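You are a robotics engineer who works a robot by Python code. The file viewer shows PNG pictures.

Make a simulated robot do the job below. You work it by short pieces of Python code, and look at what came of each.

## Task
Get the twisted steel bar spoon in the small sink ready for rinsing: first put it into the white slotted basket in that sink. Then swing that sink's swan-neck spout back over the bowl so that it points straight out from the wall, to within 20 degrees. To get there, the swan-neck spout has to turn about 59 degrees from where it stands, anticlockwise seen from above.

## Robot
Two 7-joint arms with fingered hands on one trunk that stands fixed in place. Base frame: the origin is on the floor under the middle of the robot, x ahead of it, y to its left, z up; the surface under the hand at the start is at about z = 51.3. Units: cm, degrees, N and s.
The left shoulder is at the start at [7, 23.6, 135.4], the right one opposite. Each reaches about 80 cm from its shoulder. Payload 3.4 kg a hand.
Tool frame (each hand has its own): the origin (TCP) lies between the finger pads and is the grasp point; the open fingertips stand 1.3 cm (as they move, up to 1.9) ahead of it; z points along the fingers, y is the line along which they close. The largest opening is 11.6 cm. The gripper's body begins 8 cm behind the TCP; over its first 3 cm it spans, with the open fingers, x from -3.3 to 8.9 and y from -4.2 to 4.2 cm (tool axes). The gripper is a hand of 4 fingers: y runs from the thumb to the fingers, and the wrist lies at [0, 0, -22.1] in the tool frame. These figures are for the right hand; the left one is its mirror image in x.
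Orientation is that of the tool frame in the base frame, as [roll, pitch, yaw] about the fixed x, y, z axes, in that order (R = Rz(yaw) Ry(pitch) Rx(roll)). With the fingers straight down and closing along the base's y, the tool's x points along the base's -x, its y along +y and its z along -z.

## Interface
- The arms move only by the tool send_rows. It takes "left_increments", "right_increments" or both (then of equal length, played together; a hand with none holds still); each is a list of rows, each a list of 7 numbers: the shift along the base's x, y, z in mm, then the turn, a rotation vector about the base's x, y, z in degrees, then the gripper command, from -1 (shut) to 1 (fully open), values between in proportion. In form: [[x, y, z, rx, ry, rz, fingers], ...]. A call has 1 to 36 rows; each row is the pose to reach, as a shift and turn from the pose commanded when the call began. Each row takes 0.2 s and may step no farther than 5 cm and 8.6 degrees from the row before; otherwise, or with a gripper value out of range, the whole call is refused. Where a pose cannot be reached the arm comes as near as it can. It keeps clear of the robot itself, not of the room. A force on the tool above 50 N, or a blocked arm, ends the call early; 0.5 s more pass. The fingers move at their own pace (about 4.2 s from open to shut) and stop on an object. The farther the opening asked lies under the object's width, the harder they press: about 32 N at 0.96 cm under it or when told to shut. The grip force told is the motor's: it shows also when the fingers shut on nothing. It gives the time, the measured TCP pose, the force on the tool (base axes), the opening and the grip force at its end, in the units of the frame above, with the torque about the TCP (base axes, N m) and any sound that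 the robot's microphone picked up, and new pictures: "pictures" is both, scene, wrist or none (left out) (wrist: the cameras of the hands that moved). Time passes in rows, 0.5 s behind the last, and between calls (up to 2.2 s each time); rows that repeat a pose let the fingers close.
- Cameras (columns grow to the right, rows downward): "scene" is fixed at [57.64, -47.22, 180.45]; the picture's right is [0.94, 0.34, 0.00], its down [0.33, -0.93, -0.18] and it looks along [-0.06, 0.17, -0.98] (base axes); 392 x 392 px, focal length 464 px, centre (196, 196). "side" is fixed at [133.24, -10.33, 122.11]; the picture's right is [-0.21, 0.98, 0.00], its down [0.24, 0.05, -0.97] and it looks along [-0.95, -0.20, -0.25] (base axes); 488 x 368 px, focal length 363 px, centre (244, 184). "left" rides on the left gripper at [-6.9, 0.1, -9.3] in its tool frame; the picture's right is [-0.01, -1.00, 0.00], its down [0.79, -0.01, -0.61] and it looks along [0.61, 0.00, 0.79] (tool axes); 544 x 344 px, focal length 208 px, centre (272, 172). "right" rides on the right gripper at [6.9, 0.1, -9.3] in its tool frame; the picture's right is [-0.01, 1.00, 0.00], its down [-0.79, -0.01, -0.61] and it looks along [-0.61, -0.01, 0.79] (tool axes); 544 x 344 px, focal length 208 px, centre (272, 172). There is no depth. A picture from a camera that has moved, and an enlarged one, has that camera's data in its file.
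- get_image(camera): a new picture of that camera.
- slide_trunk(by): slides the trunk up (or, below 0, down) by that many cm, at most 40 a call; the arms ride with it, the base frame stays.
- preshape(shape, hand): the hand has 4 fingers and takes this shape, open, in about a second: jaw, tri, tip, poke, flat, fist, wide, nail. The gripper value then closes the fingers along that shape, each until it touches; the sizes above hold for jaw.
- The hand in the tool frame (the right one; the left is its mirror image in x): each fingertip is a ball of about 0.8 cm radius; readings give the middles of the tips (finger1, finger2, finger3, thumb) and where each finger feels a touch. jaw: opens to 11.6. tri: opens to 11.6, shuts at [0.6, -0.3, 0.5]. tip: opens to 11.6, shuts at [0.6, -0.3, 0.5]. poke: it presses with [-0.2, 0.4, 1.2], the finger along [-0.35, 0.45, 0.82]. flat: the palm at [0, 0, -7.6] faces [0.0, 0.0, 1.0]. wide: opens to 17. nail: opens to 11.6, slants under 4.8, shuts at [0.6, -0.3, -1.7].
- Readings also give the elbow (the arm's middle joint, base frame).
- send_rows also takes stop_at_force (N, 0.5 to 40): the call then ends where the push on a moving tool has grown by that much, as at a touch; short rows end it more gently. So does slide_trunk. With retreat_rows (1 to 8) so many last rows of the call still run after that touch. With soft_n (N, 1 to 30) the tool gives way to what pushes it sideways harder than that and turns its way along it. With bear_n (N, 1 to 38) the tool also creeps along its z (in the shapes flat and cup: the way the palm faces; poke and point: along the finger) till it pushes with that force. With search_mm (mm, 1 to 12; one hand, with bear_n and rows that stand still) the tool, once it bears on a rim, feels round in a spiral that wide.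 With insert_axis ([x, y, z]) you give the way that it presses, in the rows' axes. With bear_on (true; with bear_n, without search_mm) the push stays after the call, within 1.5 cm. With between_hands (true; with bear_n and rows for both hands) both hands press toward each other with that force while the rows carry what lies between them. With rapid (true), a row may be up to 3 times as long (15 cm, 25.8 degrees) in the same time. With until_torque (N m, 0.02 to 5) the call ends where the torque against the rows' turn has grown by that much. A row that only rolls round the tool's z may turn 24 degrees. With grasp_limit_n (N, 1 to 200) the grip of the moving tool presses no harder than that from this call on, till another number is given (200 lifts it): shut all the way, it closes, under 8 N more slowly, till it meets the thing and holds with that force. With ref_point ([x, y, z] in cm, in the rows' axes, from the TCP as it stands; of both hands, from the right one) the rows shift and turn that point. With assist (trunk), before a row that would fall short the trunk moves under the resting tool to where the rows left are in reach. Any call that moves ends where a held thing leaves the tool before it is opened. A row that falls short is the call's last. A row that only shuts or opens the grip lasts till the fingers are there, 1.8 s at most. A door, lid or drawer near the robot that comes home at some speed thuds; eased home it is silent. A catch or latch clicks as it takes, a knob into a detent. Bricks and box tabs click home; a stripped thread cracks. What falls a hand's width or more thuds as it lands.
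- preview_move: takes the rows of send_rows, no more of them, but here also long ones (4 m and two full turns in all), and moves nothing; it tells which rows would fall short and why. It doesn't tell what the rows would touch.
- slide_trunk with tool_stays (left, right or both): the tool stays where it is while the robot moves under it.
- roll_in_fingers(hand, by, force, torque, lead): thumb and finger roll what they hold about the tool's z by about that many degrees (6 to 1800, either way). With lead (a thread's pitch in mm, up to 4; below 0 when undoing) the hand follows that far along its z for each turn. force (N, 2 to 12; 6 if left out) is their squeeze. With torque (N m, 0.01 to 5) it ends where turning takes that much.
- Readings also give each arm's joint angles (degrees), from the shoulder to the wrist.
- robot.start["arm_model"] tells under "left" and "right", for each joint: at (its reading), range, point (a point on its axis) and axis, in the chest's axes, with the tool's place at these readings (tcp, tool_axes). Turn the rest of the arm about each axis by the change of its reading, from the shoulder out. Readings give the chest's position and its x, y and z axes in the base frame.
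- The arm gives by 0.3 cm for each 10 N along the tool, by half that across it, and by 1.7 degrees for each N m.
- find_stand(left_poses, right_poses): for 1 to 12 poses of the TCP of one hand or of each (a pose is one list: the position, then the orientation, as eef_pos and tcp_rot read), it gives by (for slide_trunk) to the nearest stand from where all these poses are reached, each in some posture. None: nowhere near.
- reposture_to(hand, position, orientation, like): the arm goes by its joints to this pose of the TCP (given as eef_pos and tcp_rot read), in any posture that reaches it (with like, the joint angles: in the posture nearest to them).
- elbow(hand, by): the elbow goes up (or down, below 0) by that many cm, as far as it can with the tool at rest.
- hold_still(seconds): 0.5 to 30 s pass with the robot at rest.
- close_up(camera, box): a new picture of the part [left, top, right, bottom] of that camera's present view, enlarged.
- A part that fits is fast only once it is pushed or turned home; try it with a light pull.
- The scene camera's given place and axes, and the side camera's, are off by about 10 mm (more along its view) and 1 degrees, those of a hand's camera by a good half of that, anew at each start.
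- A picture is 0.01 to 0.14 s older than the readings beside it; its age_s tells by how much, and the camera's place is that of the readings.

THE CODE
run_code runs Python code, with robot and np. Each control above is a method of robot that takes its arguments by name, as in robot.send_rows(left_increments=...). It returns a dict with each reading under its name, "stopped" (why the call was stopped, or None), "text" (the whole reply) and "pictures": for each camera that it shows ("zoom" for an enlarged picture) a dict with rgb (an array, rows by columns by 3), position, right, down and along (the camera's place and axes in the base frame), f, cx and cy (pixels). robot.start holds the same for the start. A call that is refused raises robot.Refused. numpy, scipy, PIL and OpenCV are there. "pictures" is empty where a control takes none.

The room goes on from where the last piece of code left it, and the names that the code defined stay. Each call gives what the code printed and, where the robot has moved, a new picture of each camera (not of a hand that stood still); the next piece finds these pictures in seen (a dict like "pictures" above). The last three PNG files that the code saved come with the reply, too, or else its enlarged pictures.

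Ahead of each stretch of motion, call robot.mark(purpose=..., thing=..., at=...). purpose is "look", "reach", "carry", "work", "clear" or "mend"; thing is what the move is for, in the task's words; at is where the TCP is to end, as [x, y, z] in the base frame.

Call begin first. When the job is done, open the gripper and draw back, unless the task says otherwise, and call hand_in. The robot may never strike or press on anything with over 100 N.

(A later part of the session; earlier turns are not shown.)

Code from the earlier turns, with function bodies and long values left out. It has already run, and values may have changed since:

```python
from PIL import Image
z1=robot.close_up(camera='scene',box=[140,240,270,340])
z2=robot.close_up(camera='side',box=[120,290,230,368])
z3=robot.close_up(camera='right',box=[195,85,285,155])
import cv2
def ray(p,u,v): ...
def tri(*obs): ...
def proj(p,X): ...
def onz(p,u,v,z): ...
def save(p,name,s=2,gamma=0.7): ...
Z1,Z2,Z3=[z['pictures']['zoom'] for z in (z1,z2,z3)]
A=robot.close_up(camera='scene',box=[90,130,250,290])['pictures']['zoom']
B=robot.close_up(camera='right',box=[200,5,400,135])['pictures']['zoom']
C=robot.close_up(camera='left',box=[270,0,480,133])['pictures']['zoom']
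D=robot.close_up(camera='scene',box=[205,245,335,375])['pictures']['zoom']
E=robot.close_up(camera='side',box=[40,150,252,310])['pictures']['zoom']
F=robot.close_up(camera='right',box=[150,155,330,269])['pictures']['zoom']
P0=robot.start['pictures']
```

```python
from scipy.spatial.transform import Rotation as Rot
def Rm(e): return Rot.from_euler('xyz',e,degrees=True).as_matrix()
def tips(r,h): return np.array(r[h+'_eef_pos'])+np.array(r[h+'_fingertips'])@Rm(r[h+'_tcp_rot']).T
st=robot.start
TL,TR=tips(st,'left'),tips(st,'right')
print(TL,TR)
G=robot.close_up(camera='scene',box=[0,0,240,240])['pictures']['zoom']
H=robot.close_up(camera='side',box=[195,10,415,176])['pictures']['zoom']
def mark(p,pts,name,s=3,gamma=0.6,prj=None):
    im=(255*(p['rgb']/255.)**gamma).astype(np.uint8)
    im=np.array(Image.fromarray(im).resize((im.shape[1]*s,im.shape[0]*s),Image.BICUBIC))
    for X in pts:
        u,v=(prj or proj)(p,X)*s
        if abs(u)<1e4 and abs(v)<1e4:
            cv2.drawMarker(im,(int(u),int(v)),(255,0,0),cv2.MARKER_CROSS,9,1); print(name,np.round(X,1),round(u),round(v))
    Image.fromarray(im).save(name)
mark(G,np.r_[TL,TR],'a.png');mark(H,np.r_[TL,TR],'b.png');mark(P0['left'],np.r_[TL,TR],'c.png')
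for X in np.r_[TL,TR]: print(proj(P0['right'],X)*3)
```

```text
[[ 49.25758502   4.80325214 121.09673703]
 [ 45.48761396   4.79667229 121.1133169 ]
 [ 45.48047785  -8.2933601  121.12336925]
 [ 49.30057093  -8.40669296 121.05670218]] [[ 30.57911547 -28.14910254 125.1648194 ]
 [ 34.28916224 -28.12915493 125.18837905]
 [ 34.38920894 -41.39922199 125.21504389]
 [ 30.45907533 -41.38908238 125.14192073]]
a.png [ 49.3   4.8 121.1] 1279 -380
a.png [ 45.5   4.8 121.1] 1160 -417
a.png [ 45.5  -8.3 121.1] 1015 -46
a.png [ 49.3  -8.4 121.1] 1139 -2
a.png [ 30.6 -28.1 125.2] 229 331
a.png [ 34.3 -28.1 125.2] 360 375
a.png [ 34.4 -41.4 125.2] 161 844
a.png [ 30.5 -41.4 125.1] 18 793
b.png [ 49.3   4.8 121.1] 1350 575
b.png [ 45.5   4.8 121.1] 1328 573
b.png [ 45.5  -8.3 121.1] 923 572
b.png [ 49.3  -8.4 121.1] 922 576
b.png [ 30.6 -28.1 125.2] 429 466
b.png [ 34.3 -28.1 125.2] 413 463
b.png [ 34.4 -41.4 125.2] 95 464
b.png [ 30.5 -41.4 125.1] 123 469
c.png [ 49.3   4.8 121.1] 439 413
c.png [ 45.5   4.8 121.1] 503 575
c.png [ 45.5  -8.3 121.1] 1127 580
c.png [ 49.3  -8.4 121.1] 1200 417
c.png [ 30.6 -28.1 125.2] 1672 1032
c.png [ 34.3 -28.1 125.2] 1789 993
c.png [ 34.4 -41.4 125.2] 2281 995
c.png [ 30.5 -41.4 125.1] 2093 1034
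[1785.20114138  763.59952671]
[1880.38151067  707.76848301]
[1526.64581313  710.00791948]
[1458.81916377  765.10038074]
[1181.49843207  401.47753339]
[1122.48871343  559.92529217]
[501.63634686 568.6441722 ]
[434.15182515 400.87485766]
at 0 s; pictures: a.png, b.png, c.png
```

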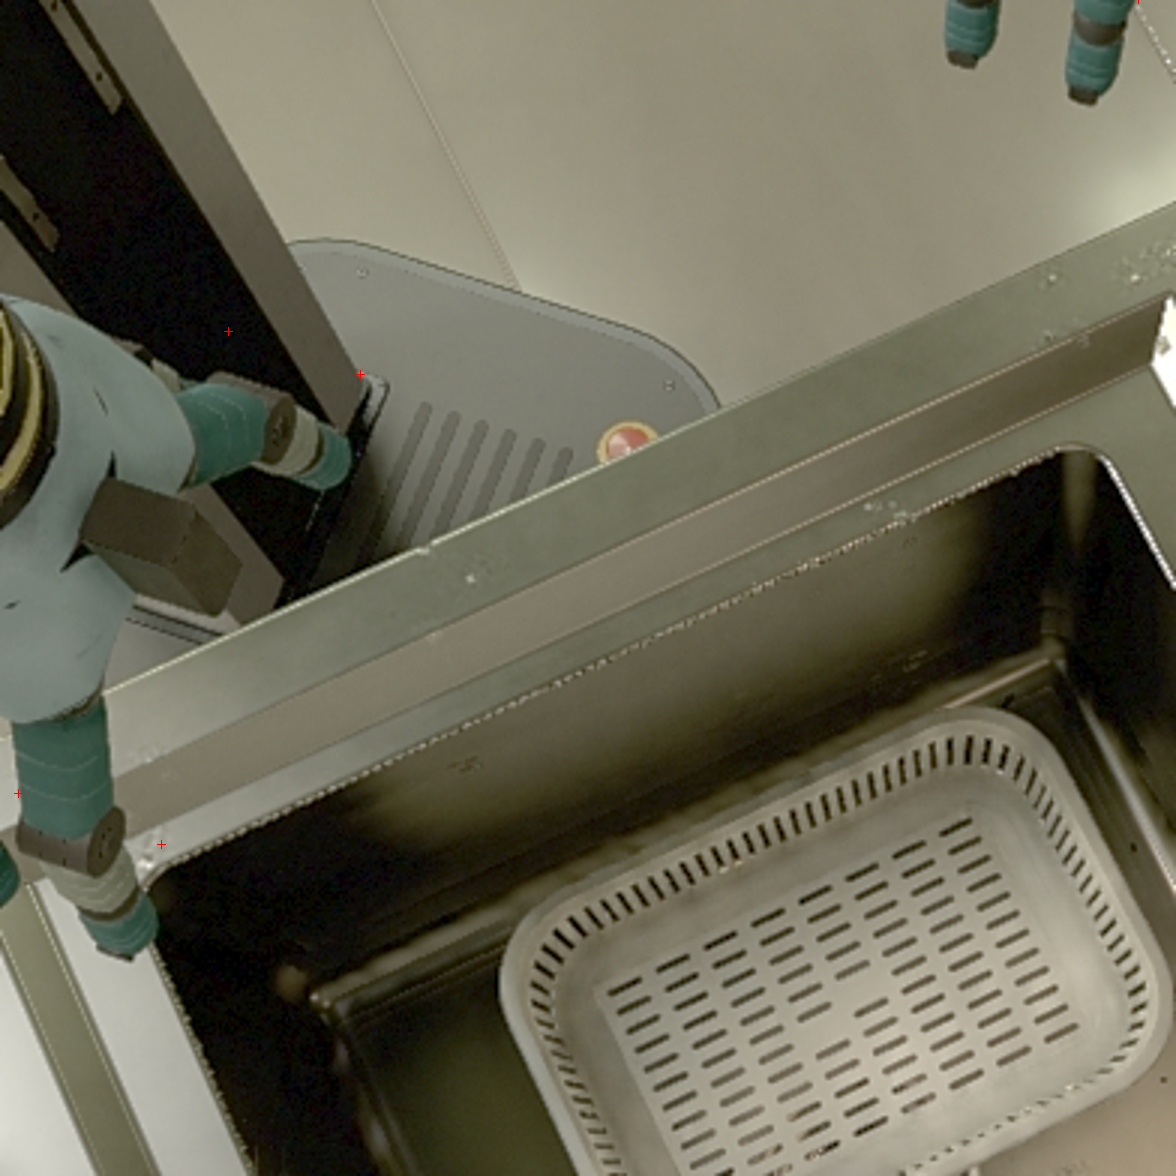

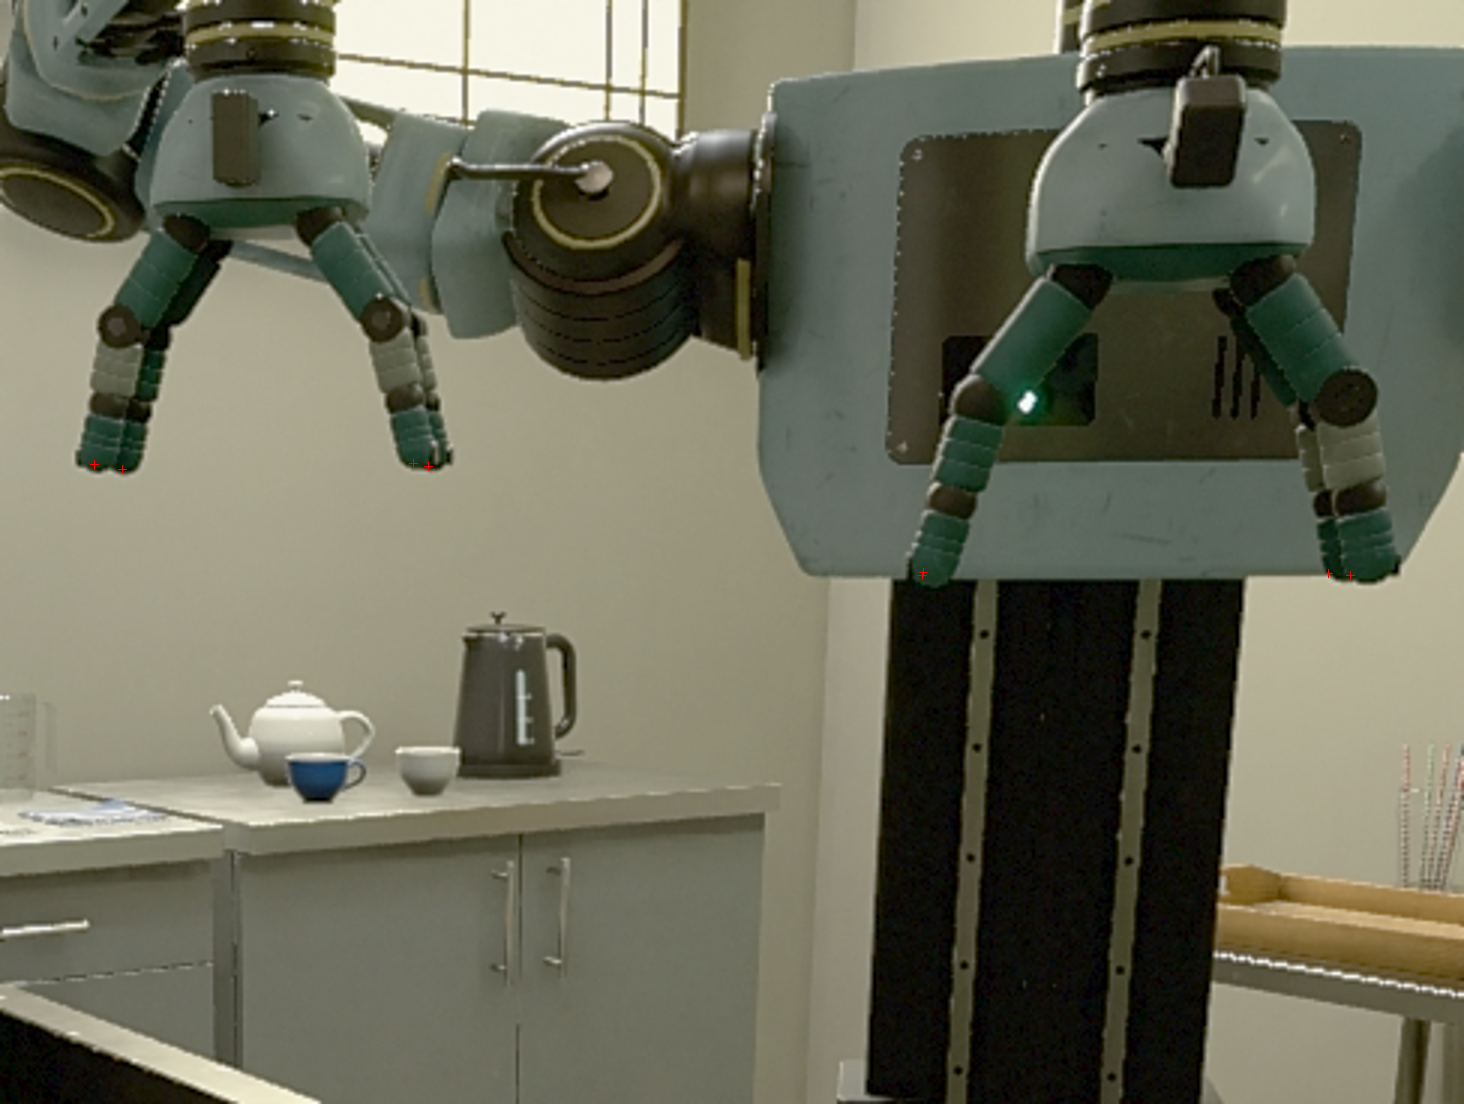

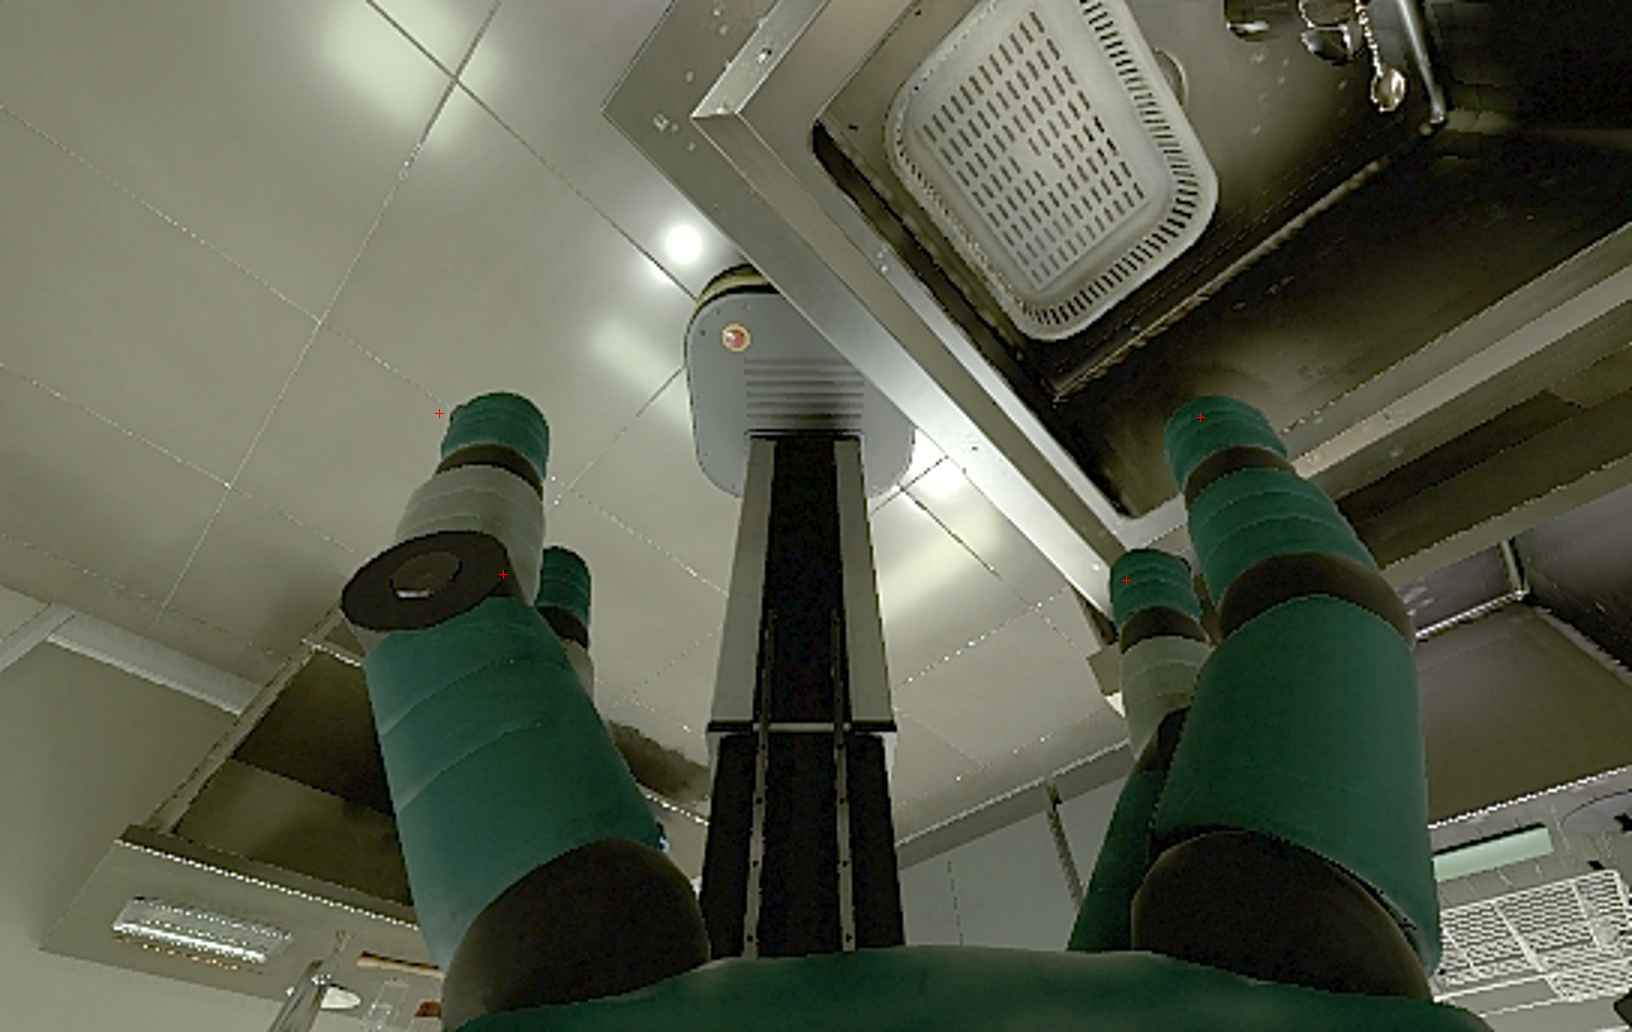

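```python
from scipy.optimize import least_squares
OBS=[];KNOWN={}
def ob(name,cam,p,u,v,s,sig=None):
    f0={'scene':463.5,'side':363.3,'left':207.8,'right':207.8}[cam]
    OBS.append((name,cam,p,u/s,v/s,(sig or 0.4)*p['f']/f0))
for i in range(4): KNOWN[f'L{i}']=TL[i];KNOWN[f'R{i}']=TR[i]
for n,u,v in [('L2',968,37),('L3',1089,73),('R1',326,463),('R2',128,928)]: ob(n,'scene',G,u,v,3,1.3)
for n,u,v in [('R2',98,452),('R3',123,455),('R1',417,450),('R0',433,452),('L3',932,563),('L0',1371,560),('L1',1343,559)]: ob(n,'side',H,u,v,3,0.8)
for n,u,v in [('L0',500,432),('L1',560,578),('L2',1147,580),('L3',1215,437)]: ob(n,'left',P0['left'],u,v,3,3)
for n,u,v in [('R0',1200,372),('R1',1135,535),('R2',526,535),('R3',462,374)]: ob(n,'right',P0['right'],u,v,3,3)
for n,u,v in [('L2',1513,700),('L3',1452,754)]: ob(n,'right',P0['right'],u,v,3,2)
def multi(n,**k):
    for key,(u,v) in k.items():
        cam,p,s=PICS[key];ob(n,cam,p,u,v,s,0.7 if key in('sc','si','ri','le') else 0.35)
PICS=dict(A=('scene',A,2),B=('right',B,2),C=('left',C,2),D=('scene',D,2),E=('side',E,2),F=('right',F,2),Z1=('scene',Z1,1),Z2=('side',Z2,1),Z3=('right',Z3,1),
 sc=('scene',P0['scene'],3),si=('side',P0['side'],3),ri=('right',P0['right'],3),le=('left',P0['left'],3))
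multi('s1',A=(184,349),B=(496,172),C=(392,477));multi('s2',A=(515,190),B=(694,419),C=(207,230))
multi('s3',A=(620,396),B=(551,549),C=(393,37));multi('s4',A=(285,561),B=(351,337),C=(566,329))
multi('k1',A=(568,65),B=(810,423),C=(75,218));multi('k2',A=(692,210),C=(188,22));multi('k3',A=(73,551),B=(294,135));multi('k4',A=(103,564),B=(294,171))
multi('drop',Z1=(122,194),Z3=(288,85),C=(776,96))
multi('bowl',Z1=(68,260),Z2=(145,134),Z3=(180,109),C=(997,152))
multi('neck',Z1=(107,240),Z2=(163,164),Z3=(218,141),C=(977,95))
multi('forkbase',Z1=(286,149),Z3=(383,281));multi('forktip',Z1=(327,128),Z3=(417,309))
multi('jugspout',Z1=(238,173),Z2=(243,284),Z3=(340,244))
multi('c_out',sc=(742,114),si=(1275,848),ri=(1328,375),le=(603,110))
multi('bo1',sc=(716,181),si=(1187,836),le=(692,118));multi('bi1',sc=(706,224),si=(1146,848),le=(737,112))
multi('bo2',sc=(1127,914),F=(719,416));multi('bi2',sc=(1078,896),F=(721,366))
multi('bo3',E=(93,448),ri=(350,377))
multi('ring',D=(573,135),E=(595,228),F=(698,507))
multi('tipend',D=(560,127),E=(605,287),F=(705,463))
multi('handle',D=(259,460),E=(407,636),F=(498,155))
multi('base',D=(183,590),E=(320,682),F=(417,105))
CAMS=['scene','side','left','right']
def corr(p,c):
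    M=np.array([p['right'],p['down'],p['along']]).T
    M2=M@Rot.from_rotvec(c[3:],degrees=True).as_matrix()
    q=dict(p);q['position']=p['position']+M@c[:3];q['right'],q['down'],q['along']=M2.T;return q
def solve(verbose=True):
    global CAL,PTS
    names=sorted({o[0] for o in OBS if o[0] not in KNOWN})
    x0=np.r_[np.zeros(24),np.concatenate([tri(*[(o[2],o[3],o[4]) for o in OBS if o[0]==n])[0] for n in names])]
    pri=np.r_[[1,1,2,1,1,1]*2,[.6,.6,.8,.6,.6,.6]*2]
    def res(x):
        c={k:x[6*i:6*i+6] for i,k in enumerate(CAMS)};P={n:x[24+3*i:27+3*i] for i,n in enumerate(names)};P.update(KNOWN)
        r=[(proj(corr(p,c[cam]),P[n])-[u,v])/s for n,cam,p,u,v,s in OBS]
        lv=[(P['bo1'][2]-P['bo2'][2])/.1,(P['bo1'][2]-P['bo3'][2])/.1,(P['bo1'][2]-P['c_out'][2])/.1,(P['bi1'][2]-P['bi2'][2])/.1]
        return np.r_[np.concatenate(r),x[:24]/pri,lv]
    s=least_squares(res,x0,loss='soft_l1',f_scale=2);x=s.x
    CAL={k:x[6*i:6*i+6] for i,k in enumerate(CAMS)};PTS={n:x[24+3*i:27+3*i] for i,n in enumerate(names)}
    r=res(x)[:2*len(OBS)].reshape(-1,2)
    print('rms',np.sqrt((r**2).mean()),[(o[0],o[1],e.round(1)) for o,e in zip(OBS,r) if abs(e).max()>2])
    for k in CAL: print(k,CAL[k].round(2))
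    if verbose:
        for k in PTS: print(k,PTS[k].round(2))
solve()
```

```text
rms 0.3845777844144024 []
scene [ 0.16 -1.11 -0.38  0.76  0.72  0.68]
side [ 0.56  0.02  1.14 -0.08 -0.42  0.12]
left [-0.88 -0.08 -0.82  0.37  0.38  0.15]
right [-0.33  0.52 -0.38 -0.21 -0.07 -0.57]
base [ 69.96 -53.84  78.42]
bi1 [51.16  4.49 78.63]
bi2 [ 92.5  -36.45  78.61]
bo1 [50.87  7.49 79.93]
bo2 [ 95.81 -36.63  79.95]
bo3 [ 51.8  -80.52  79.87]
bowl [ 52.5  -53.54  62.66]
c_out [51.23 13.63 79.93]
drop [ 54.7  -47.23  51.37]
forkbase [ 66.68 -39.24  62.83]
forktip [ 69.42 -36.48  62.66]
handle [ 70.7  -48.64  81.92]
jugspout [ 63.51 -42.41  62.47]
k1 [47.97 -5.35 51.47]
k2 [ 57.73 -11.47  51.56]
k3 [ 30.48 -41.91  51.26]
k4 [ 32.39 -42.04  51.39]
neck [ 54.96 -51.08  62.63]
ring [ 73.52 -36.98 102.82]
s1 [ 32.45 -28.97  51.83]
s2 [ 47.51 -13.79  51.88]
s3 [ 57.19 -23.41  51.86]
s4 [ 42.12 -38.56  51.6 ]
tipend [ 73.6  -36.65 100.44]
at 0 s; pictures: none, as the robot has not moved
```

```python
cZ1,cZ2,cZ3=corr(Z1,CAL['scene']),corr(Z2,CAL['side']),corr(Z3,CAL['right'])
av=np.array([1,1,0])/2**.5;nv=np.array([-1,1,0])/2**.5;zv=np.array([0,0,1.])
def an(X): X=np.array(X);return np.array([X@av,X@nv,X[2]]).round(2)
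def xyz(a,n,z): return a*av+n*nv+z*zv
J=robot.close_up(camera='scene',box=[170,258,235,323])['pictures']['zoom'];cJ=corr(J,CAL['scene'])
for uv in [(46,269),(327,128),(187,151),(187,246),(139,198),(234,200)]: print(uv,an(onz(cZ1,*uv,62.55)))
cA=corr(A,CAL['scene']);cB=corr(B,CAL['right']);cC=corr(C,CAL['left'])
for z in (57,58,59,60):
    print(z,[an(onz(cA,u/2,v/2,z)) for u,v in [(300,153),(668,210),(500,543),(112,490)]],[an(onz(cC,u/2,v/2,z)) for u,v in [(640,185),(560,497),(240,425)]])
print([an(PTS[k]) for k in PTS if k[0]=='s'])
c=xyz(10.25,-74.95,62.45)
circ=[c+3.6*np.array([np.cos(t),np.sin(t),0]) for t in np.linspace(0,2*np.pi,12,endpoint=False)]
import io,contextlib
def qmark(*a,**k):
    with contextlib.redirect_stdout(io.StringIO()): mark(*a,**k)
qmark(cJ,circ,'a.png',2);qmark(cZ2,circ,'b.png',2);qmark(cZ3,circ,'c.png',2)
def eul(R): return Rot.from_matrix(R).as_euler('xyz',degrees=True)
def Rg(t):
    t=np.radians(t);z=-np.sin(t)*nv-np.cos(t)*zv;x=-av;return np.array([x,np.cross(z,x),z]).T
for t in (0,10,15,20,25,30):
    print(t,robot.find_stand(right_poses=[list(xyz(10.25,-75,62.7))+list(eul(Rg(t))),list(xyz(13.2,-50.2,53.5))+list(eul(Rg(t)))])['text'])
```

```text
(46, 269) [ -2.74 -74.85  62.55]
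(327, 128) [ 23.3  -74.89  62.55]
(187, 151) [ 11.91 -71.4   62.55]
(187, 246) [  8.47 -78.33  62.55]
(139, 198) [  6.62 -73.09  62.55]
(234, 200) [ 13.63 -76.73  62.55]
57 [array([ 13.28, -37.26,  57.  ]), array([ 30.46, -49.37,  57.  ]), array([ 13.71, -62.03,  57.  ]), array([ -4.09, -50.05,  57.  ])] [array([  8.94, -62.49,  57.  ]), array([ -4.38, -50.64,  57.  ]), array([ 14.61, -37.84,  57.  ])]
58 [array([ 13.24, -37.55,  58.  ]), array([ 30.28, -49.55,  58.  ]), array([ 13.66, -62.13,  58.  ]), array([ -4.  , -50.24,  58.  ])] [array([  9.34, -62.18,  58.  ]), array([ -3.81, -50.49,  58.  ]), array([ 14.93, -37.87,  58.  ])]
59 [array([ 13.19, -37.84,  59.  ]), array([ 30.1 , -49.74,  59.  ]), array([ 13.62, -62.21,  59.  ]), array([ -3.9 , -50.42,  59.  ])] [array([  9.74, -61.86,  59.  ]), array([ -3.24, -50.35,  59.  ]), array([ 15.25, -37.89,  59.  ])]
60 [array([ 13.15, -38.13,  60.  ]), array([ 29.92, -49.94,  60.  ]), array([ 13.58, -62.31,  60.  ]), array([ -3.8 , -50.62,  60.  ])] [array([ 10.13, -61.55,  60.  ]), array([ -2.66, -50.19,  60.  ]), array([ 15.57, -37.92,  60.  ])]
[array([  2.46, -43.43,  51.83]), array([ 23.84, -43.35,  51.88]), array([ 23.89, -56.99,  51.86]), array([  2.52, -57.05,  51.6 ])]
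0 by: None
10 by: -50.0
15 by: -50.0
20 by: -50.0
25 by: -50.0
30 by: -50.0
at 0 s; pictures: scene, side, a.png, b.png, c.png
```

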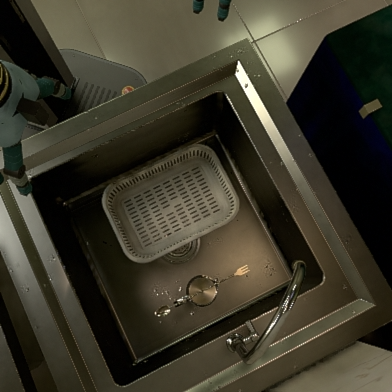

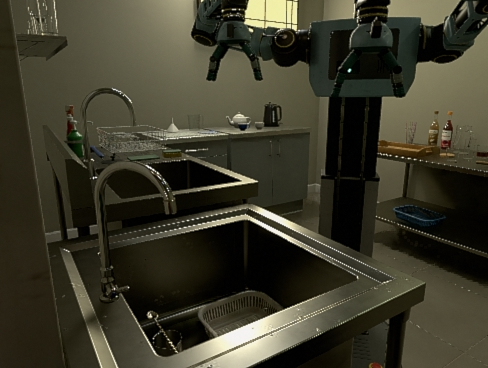

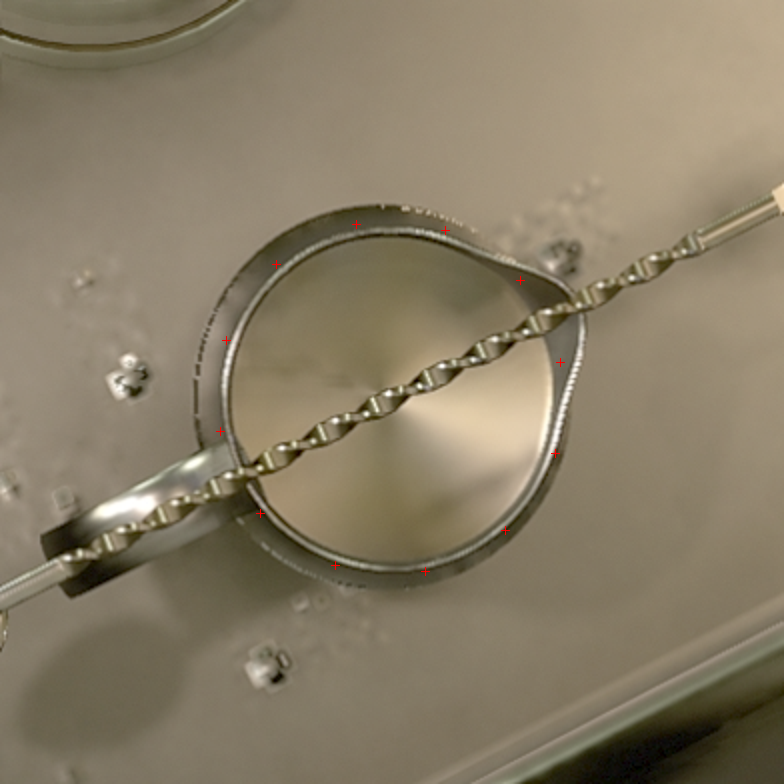

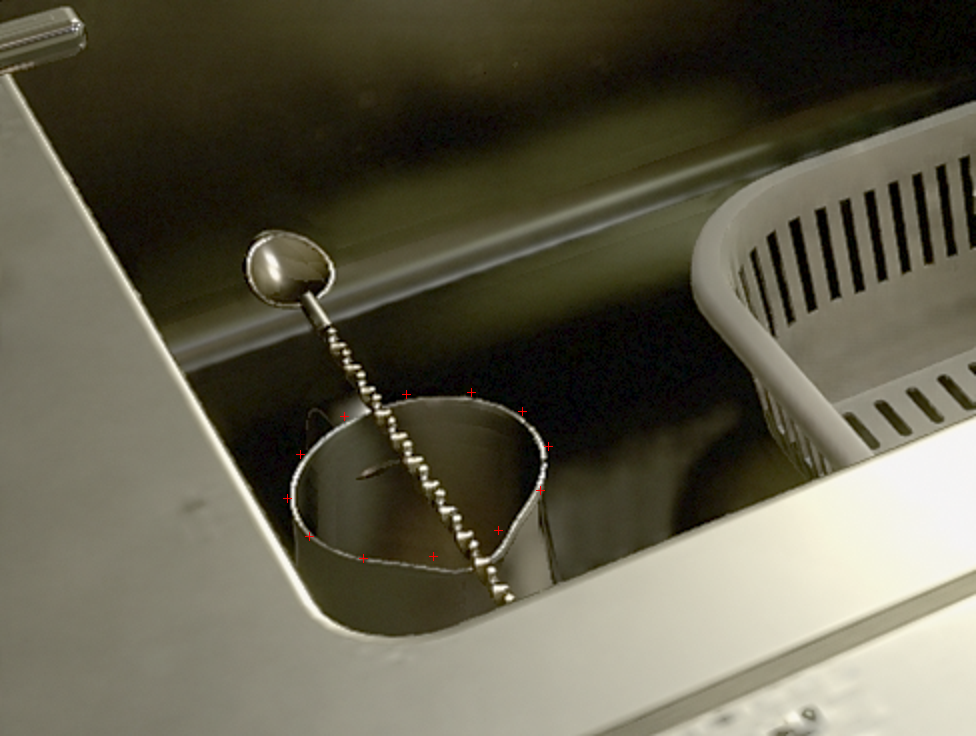

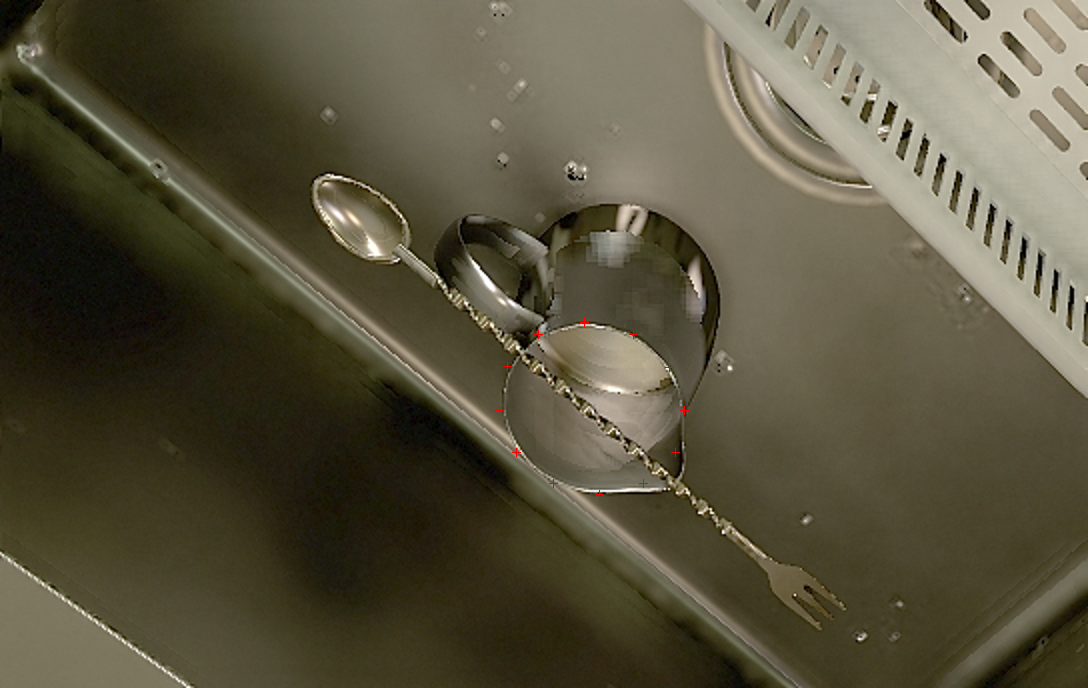

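```python
for t in (15,20,25,30,35,40):
    print(t,robot.find_stand(right_poses=[list(xyz(10.25,-75,62.7))+list(eul(Rg(t)))])['text'])
for t in (-10,0,10,15,20,25):
    print('basket',t,robot.find_stand(right_poses=[list(xyz(13.2,-50.2,53.5))+list(eul(Rg(t)))])['text'])
AM=robot.start['arm_model']['right']
def fk(q,chest):
    R=np.eye(3);t=np.zeros(3);pts=[]
    for i in range(7):
        p=np.array(AM['point'][i]);a=np.array(AM['axis'][i]);a/=np.linalg.norm(a)
        pts.append(R@p+t+chest)
        Ri=Rot.from_rotvec(a*(q[i]-AM['at'][i]),degrees=True).as_matrix()
        t=t+R@(p-Ri@p);R=R@Ri
    return R@np.array(AM['tcp'])+t+chest,R@np.array(AM['tool_axes']).T,np.array(pts)
for e in (2,10,20,30,40,50):
    q=list(AM['at']);q[3]=e;_,_,pp=fk(q,np.zeros(3));print(e,np.linalg.norm(pp[5]-pp[1]))
cS=corr(P0['scene'],CAL['scene'])
for uv in [(400,392),(800,505),(600,1046),(220,855)]: print(an(onz(cS,uv[0]/3,uv[1]/3,78.6)))
print(an(PTS['c_out']),an(PTS['bo2']),an(PTS['bo3']),an(PTS['bo1']),an(PTS['base']),an(onz(cS,1000/3,1057/3,79.9)))
```

```text
15 by: -50.0
20 by: -50.0
25 by: -50.0
30 by: -50.0
35 by: -50.0
40 by: -50.0
basket -10 by: -40.0
basket 0 by: -40.0
basket 10 by: -30.0
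basket 15 by: -30.0
basket 20 by: -30.0
basket 25 by: -30.0
2 57.79156889786769
10 57.981180569877246
20 57.82203647354201
30 57.22401323706807
40 56.19169980431855
50 54.73302150866904
[ 11.75 -35.08  78.6 ]
[ 35.31 -56.64  78.6 ]
[  4.17 -85.22  78.6 ]
[-14.57 -61.26  78.6 ]
[ 45.86 -26.59  79.93] [ 41.85 -93.65  79.95] [-20.31 -93.56  79.87] [ 41.27 -30.68  79.93] [ 11.4  -87.54  78.42] [ 28.89 -98.08  79.9 ]
at 0 s; pictures: scene, side
```

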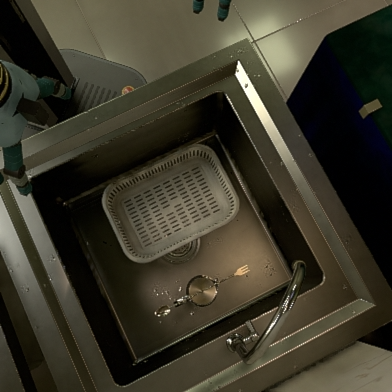

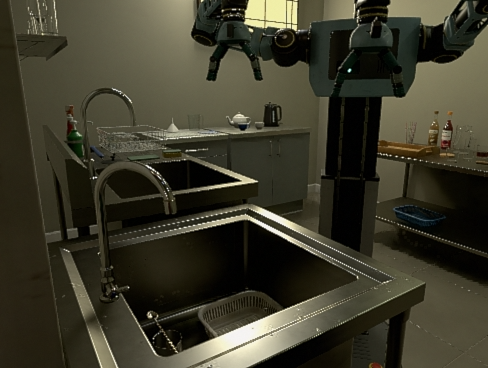

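```python
from scipy.interpolate import CubicSpline
def gw(w): return float(np.clip(w/11.6*2-1,-1,1))
def cur(r): return np.array(r['right_eef_pos']),Rm(r['right_tcp_rot'])
def ease(n): t=np.arange(1,n+1)/n;return (1-np.cos(np.pi*t))/2
def bez(P,s):
    P=[np.array(p,float) for p in P]
    while len(P)>1: P=[(1-s)*a+s*b for a,b in zip(P[:-1],P[1:])]
    return P[0]
def path(p0,R0,pts,R1,n,g):
    rv=Rot.from_matrix(R1@R0.T).as_rotvec(degrees=True)
    return [[*map(float,(bez([p0,*pts],s)-p0)*10),*map(float,rv*s),g] for s in ease(n)]
GR=xyz(10.35,-75.0,62.9)
robot.mark(purpose='reach',thing='twisted steel bar spoon',at=[float(v) for v in GR.round(1)])
r=robot.slide_trunk(by=-31)
print(r['text'])
p0,R0=cur(r);RG=Rg(20)
pre=GR-RG[:,2]*6
rows=path(p0,R0,[pre-RG[:,2]*16,pre],RG,19,gw(1.4))
print(robot.preview_move(right_increments=rows+path(p0,R0,[GR-[0,0,.5]],RG,1,gw(1.4)))['text'])
```

```text
clock: 4.4
left_eef_pos: [47.47, -1.75, 90.71]
left_tcp_rot: [179.9, -0.2, -179.9]
left_force: [0.2, -0.5, 0.2]
left_moment: [0.01, 0.02, -0.02]
left_width: 11.6
left_finger_force: 0.0
left_shape: jaw
left_fingertips: [[-1.87, 6.59, 0.52], [1.9, 6.59, 0.51], [1.93, -6.5, 0.5], [-1.89, -6.62, 0.56]]
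left_joint angles: [110.0, 9.3, -100.3, 78.8, -69.3, 87.4, -22.7]
left_elbow: [33.16, 24.97, 113.5]
right_eef_pos: [32.39, -34.81, 94.84]
right_tcp_rot: [179.9, -0.1, -180.0]
right_force: [-0.3, -0.3, 0.7]
right_moment: [0.01, -0.01, 0.04]
right_width: 11.6
right_finger_force: 0.0
right_shape: jaw
right_fingertips: [[1.85, 6.64, 0.52], [-1.86, 6.66, 0.49], [-1.96, -6.61, 0.44], [1.97, -6.6, 0.52]]
right_joint angles: [27.6, 104.0, -6.2, 128.8, -66.3, 98.7, 126.4]
right_elbow: [6.87, -50.27, 111.5]
trunk travel left (down, up): [-55.0, 39.0]
chest position: [0.23, -0.22, 104.38]
chest axes: [[1.0, 0.0, -0.0022], [0.0, 1.0, 0.0015], [0.0022, -0.0015, 1.0]]
every row is in reach
right fingertips at the last pose, as now bent (base frame): [[54.6, -42.6, 59.7], [57.3, -39.9, 59.7], [66.1, -48.7, 64.2], [63.4, -51.4, 64.2]]
at 4 s; pictures: scene, right, left, side
```

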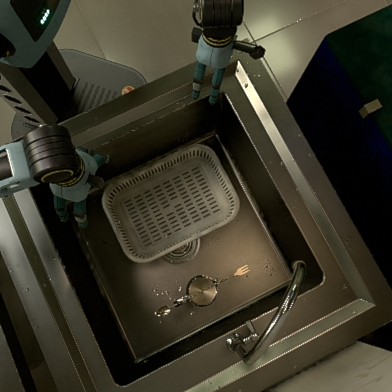

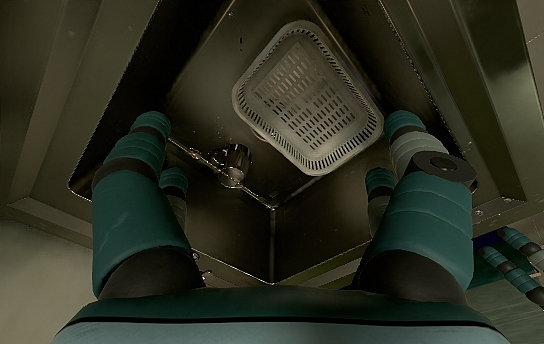

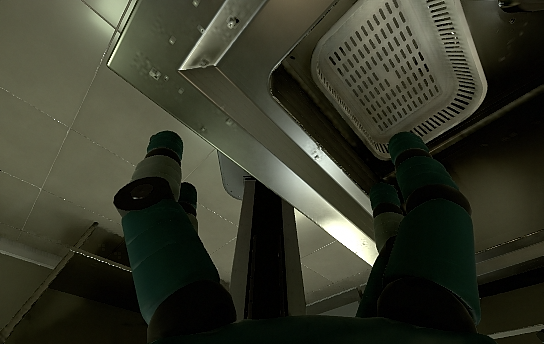

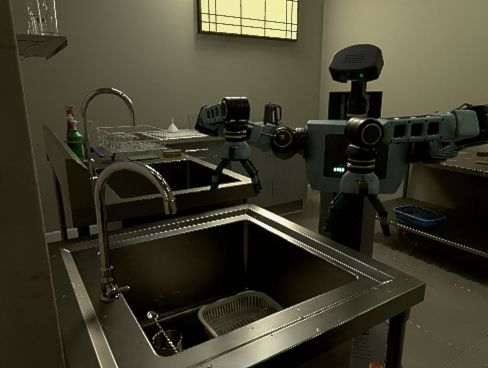

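```python
P1=dict(seen)
K1=robot.close_up(camera='right',box=[175,130,285,210])['pictures']['zoom']
r=robot.send_rows(right_increments=rows)
def show(r):
    print('\n'.join(l for l in r['text'].split('\n') if not l.startswith(('left_','chest axes'))));print('an',an(r['right_eef_pos']),'elbow',an(r['right_elbow']),r['stopped'])
show(r)
K2=robot.get_image(camera='right')['pictures']['right']
sp=[PTS[k] for k in('bowl','neck','forkbase','forktip','jugspout','drop')]
circ=[xyz(10.3,-74.97,62.35)+3.48*np.array([np.cos(t),np.sin(t),0]) for t in np.linspace(0,2*np.pi,12,endpoint=False)]
qmark(corr(K1,CAL['right']),sp+circ,'a.png',2)
mark(corr(K2,CAL['right']),sp+circ+list(tips(r,'right')),'b.png',3)
K3=robot.close_up(camera='side',box=[120,262,260,368])['pictures']['zoom']
qmark(corr(K3,CAL['side']),sp+circ+list(tips(r,'right')),'c.png',2)
```

```text
clock: 10.5
right_eef_pos: [58.71, -44.25, 68.66]
right_tcp_rot: [-160.0, 0.0, -135.0]
right_force: [0.6, 0.9, 0.0]
right_moment: [-0.02, 0.0, 0.02]
right_width: 1.35
right_finger_force: 0.0
right_shape: jaw
right_fingertips: [[1.85, 1.51, 0.49], [-1.85, 1.58, 0.49], [-1.9, -1.42, 0.38], [1.89, -1.48, 0.54]]
right_joint angles: [63.6, 53.4, -76.2, 69.5, -120.8, 68.2, 66.2]
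right_elbow: [24.01, -43.78, 96.93]
right joints allow a turn about the tool's z of: [110.0, -240.0]
trunk travel left (down, up): [-55.0, 39.0]
chest position: [0.32, -0.15, 104.41]
an [ 10.22 -72.8   68.66] elbow [-13.98 -47.93  96.93] None
b.png [ 52.5 -53.5  62.7] 841 -301
b.png [ 55.  -51.1  62.6] 837 -20
b.png [ 66.7 -39.2  62.8] 829 593
b.png [ 69.4 -36.5  62.7] 830 661
b.png [ 63.5 -42.4  62.5] 834 485
b.png [ 54.7 -47.2  51.4] 1022 97
b.png [ 63.8 -45.7  62.4] 759 409
b.png [ 63.3 -44.   62.4] 807 443
b.png [ 62.  -42.7  62.4] 862 454
b.png [ 60.3 -42.2  62.4] 915 437
b.png [ 58.6 -42.7  62.4] 954 392
b.png [ 57.3 -44.   62.4] 963 327
b.png [ 56.8 -45.7  62.4] 935 258
b.png [ 57.3 -47.5  62.4] 874 212
b.png [ 58.6 -48.7  62.4] 804 207
b.png [ 60.3 -49.2  62.4] 748 240
b.png [ 62.  -48.7  62.4] 723 296
b.png [ 63.3 -47.5  62.4] 729 357
b.png [ 56.5 -44.7  67.7] 922 375
b.png [ 59.1 -42.   67.7] 908 536
b.png [ 61.1 -43.9  68.8] 767 541
b.png [ 58.5 -46.7  68.7] 754 371
at 11 s; pictures: scene, right, side, a.png, b.png, c.png
```

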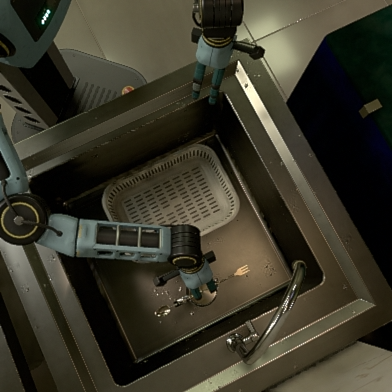

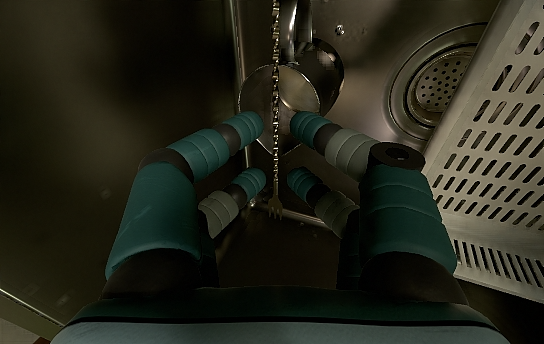

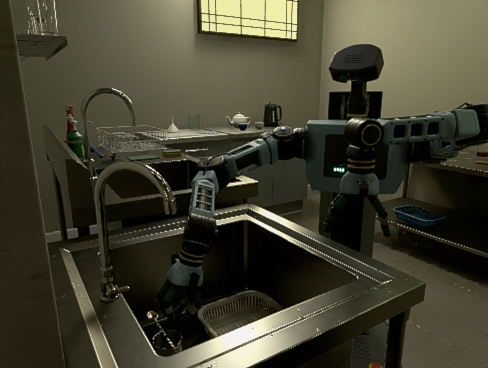

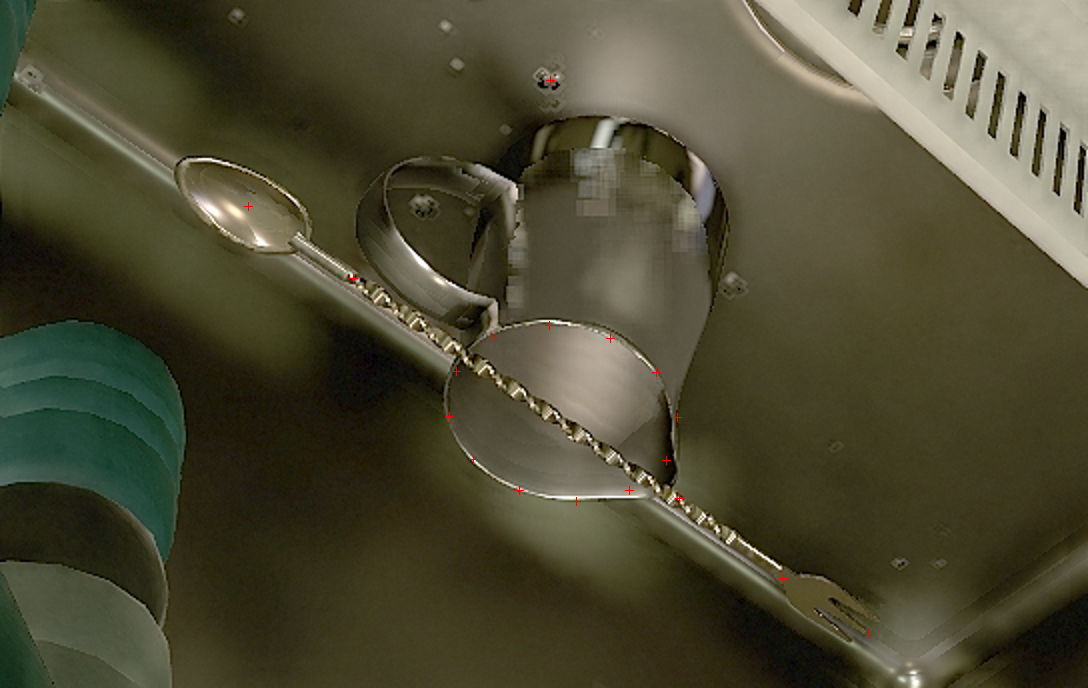

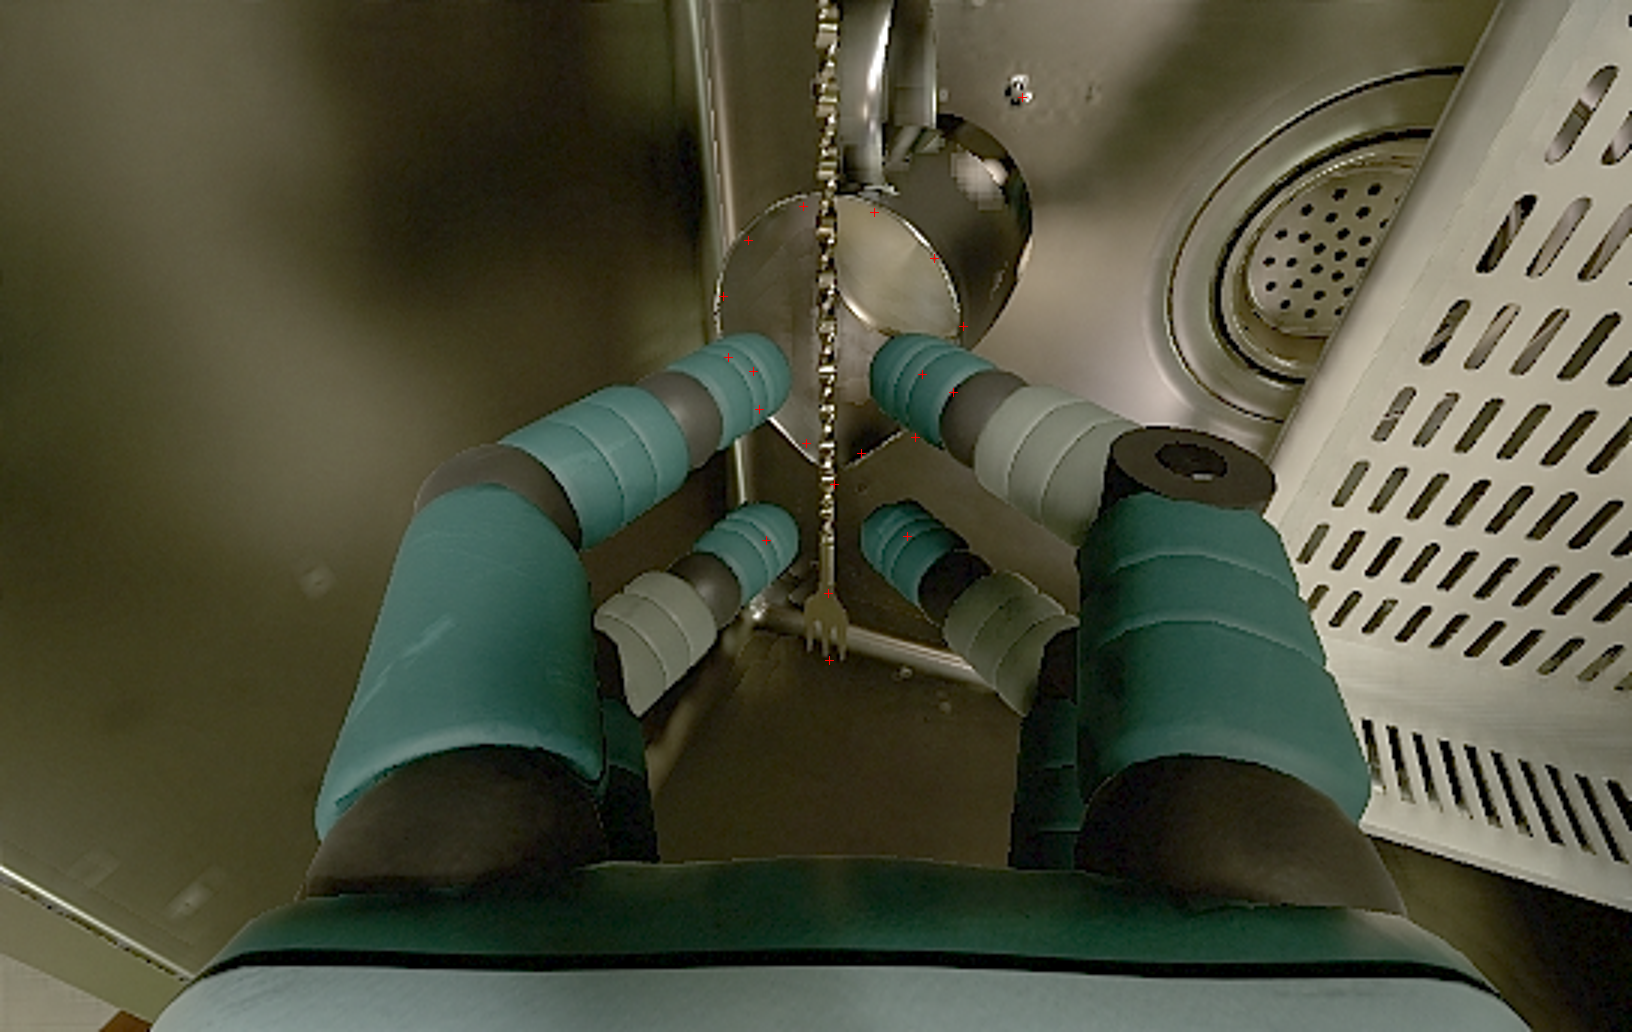

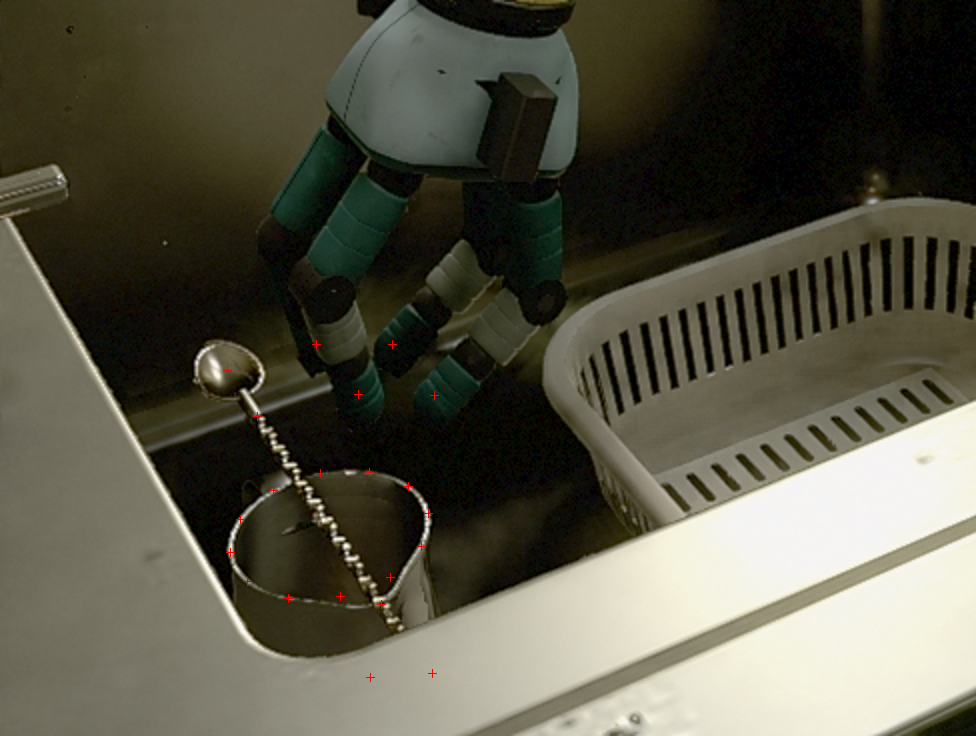

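```python
PICS.update(K1=('right',K1,2),K2=('right',K2,3),K3=('side',K3,2))
multi('bowl',K1=(243,205));multi('neck',K1=(351,276));multi('forkbase',K1=(781,573));multi('drop',K1=(548,79))
for n,u,v in [('drop',1018,90),('forkbase',826,590),('forktip',826,655)]: ob(n,'right',K2,u,v,3,0.8)
T2=tips(r,'right')
for i in range(4): KNOWN[f'T{i}']=T2[i]
for n,u,v in [('T0',392,352),('T1',436,403),('T2',361,402)]: ob(n,'side',K3,u,v,2,0.6)
for n,u,v in [('T0',912,376),('T1',896,538),('T2',767,535),('T3',752,372)]: ob(n,'right',K2,u,v,3,1.5)
solve(False)
for k in ('bowl','neck','forkbase','forktip','base','ring','tipend','s1','s2','s3','s4','drop'): print(k,an(PTS[k]))
rim=[(K2,'right',3,[(716,300),(728,250),(760,212),(800,195),(870,203),(910,227),(945,270),(960,315)]),
 (K1,'right',2,[(445,400),(452,372),(500,327),(550,320),(600,329),(650,364),(460,443),(490,473),(530,492)]),
 (Z2,'side',2,[(292,495),(310,453),(350,420),(420,399),(480,399),(525,418),(545,455),(310,536)]),
 (J,'scene',2,[(226,400),(240,320),(290,260),(380,231),(300,540),(390,568),(480,545)])]
def rr(x):
    o=[]
    for p,c,s,uv in rim:
        q=corr(p,CAL[c])
        for u,v in uv:
            oo,d=ray(q,u/s,v/s);X=oo+d*(x[2]-oo[2])/d[2];o.append(np.linalg.norm(X[:2]-x[:2])-x[3])
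    return o
s=least_squares(rr,[60.3,-45.7,62.3,3.5]);print(an(s.x[:3]),s.x[3],np.round(s.fun,2));JUG=s.x
cK2=corr(K2,CAL['right'])
print([an(onz(cK2,u/3,v/3,62.7)) for u,v in [(827,30),(827,190),(827,370),(826,570)]])
W=robot.close_up(camera='right',box=[186,50,366,164])['pictures']['zoom'];save(W,'a.png',2,0.6)
W2=robot.close_up(camera='side',box=[135,290,225,358])['pictures']['zoom'];qmark(corr(W2,CAL['side']),list(T2),'b.png',2,0.45)
```

```text
rms 0.43983119110823865 [('R0', 'right', array([-2.2,  0.6]))]
scene [ 0.25 -1.24 -0.41  0.65  0.61  0.78]
side [ 0.45 -0.05  1.3  -0.06 -0.39  0.24]
left [-0.88 -0.1  -0.8   0.31  0.43  0.31]
right [-0.17  0.56 -0.52 -0.16 -0.3  -0.57]
bowl [ -0.96 -74.98  62.79]
neck [  2.53 -74.98  62.75]
forkbase [ 19.21 -74.91  62.85]
forktip [ 23.09 -74.95  62.65]
base [ 11.22 -87.53  78.57]
ring [ 25.73 -78.13 102.92]
tipend [ 26.01 -77.95 100.54]
s1 [  2.28 -43.45  51.93]
s2 [ 23.65 -43.41  51.96]
s3 [ 23.68 -57.04  51.94]
s4 [  2.32 -57.07  51.72]
drop [  5.04 -72.12  51.45]
[ 10.02 -74.95  62.43] 3.49324870338635 [ 0.06  0.08  0.06  0.03 -0.03 -0.03 -0.01 -0.01 -0.03 -0.06  0.05  0.04
  0.09  0.02 -0.04 -0.02 -0.01 -0.02 -0.02  0.03 -0.02  0.06  0.07 -0.02
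 -0.01 -0.11 -0.02 -0.02 -0.09 -0.05 -0.02  0.05]
[array([  3.45, -75.05,  62.7 ]), array([  6.41, -75.03,  62.7 ]), array([ 10.92, -75.  ,  62.7 ]), array([ 18.46, -74.99,  62.7 ])]
at 11 s; pictures: a.png, b.png
```

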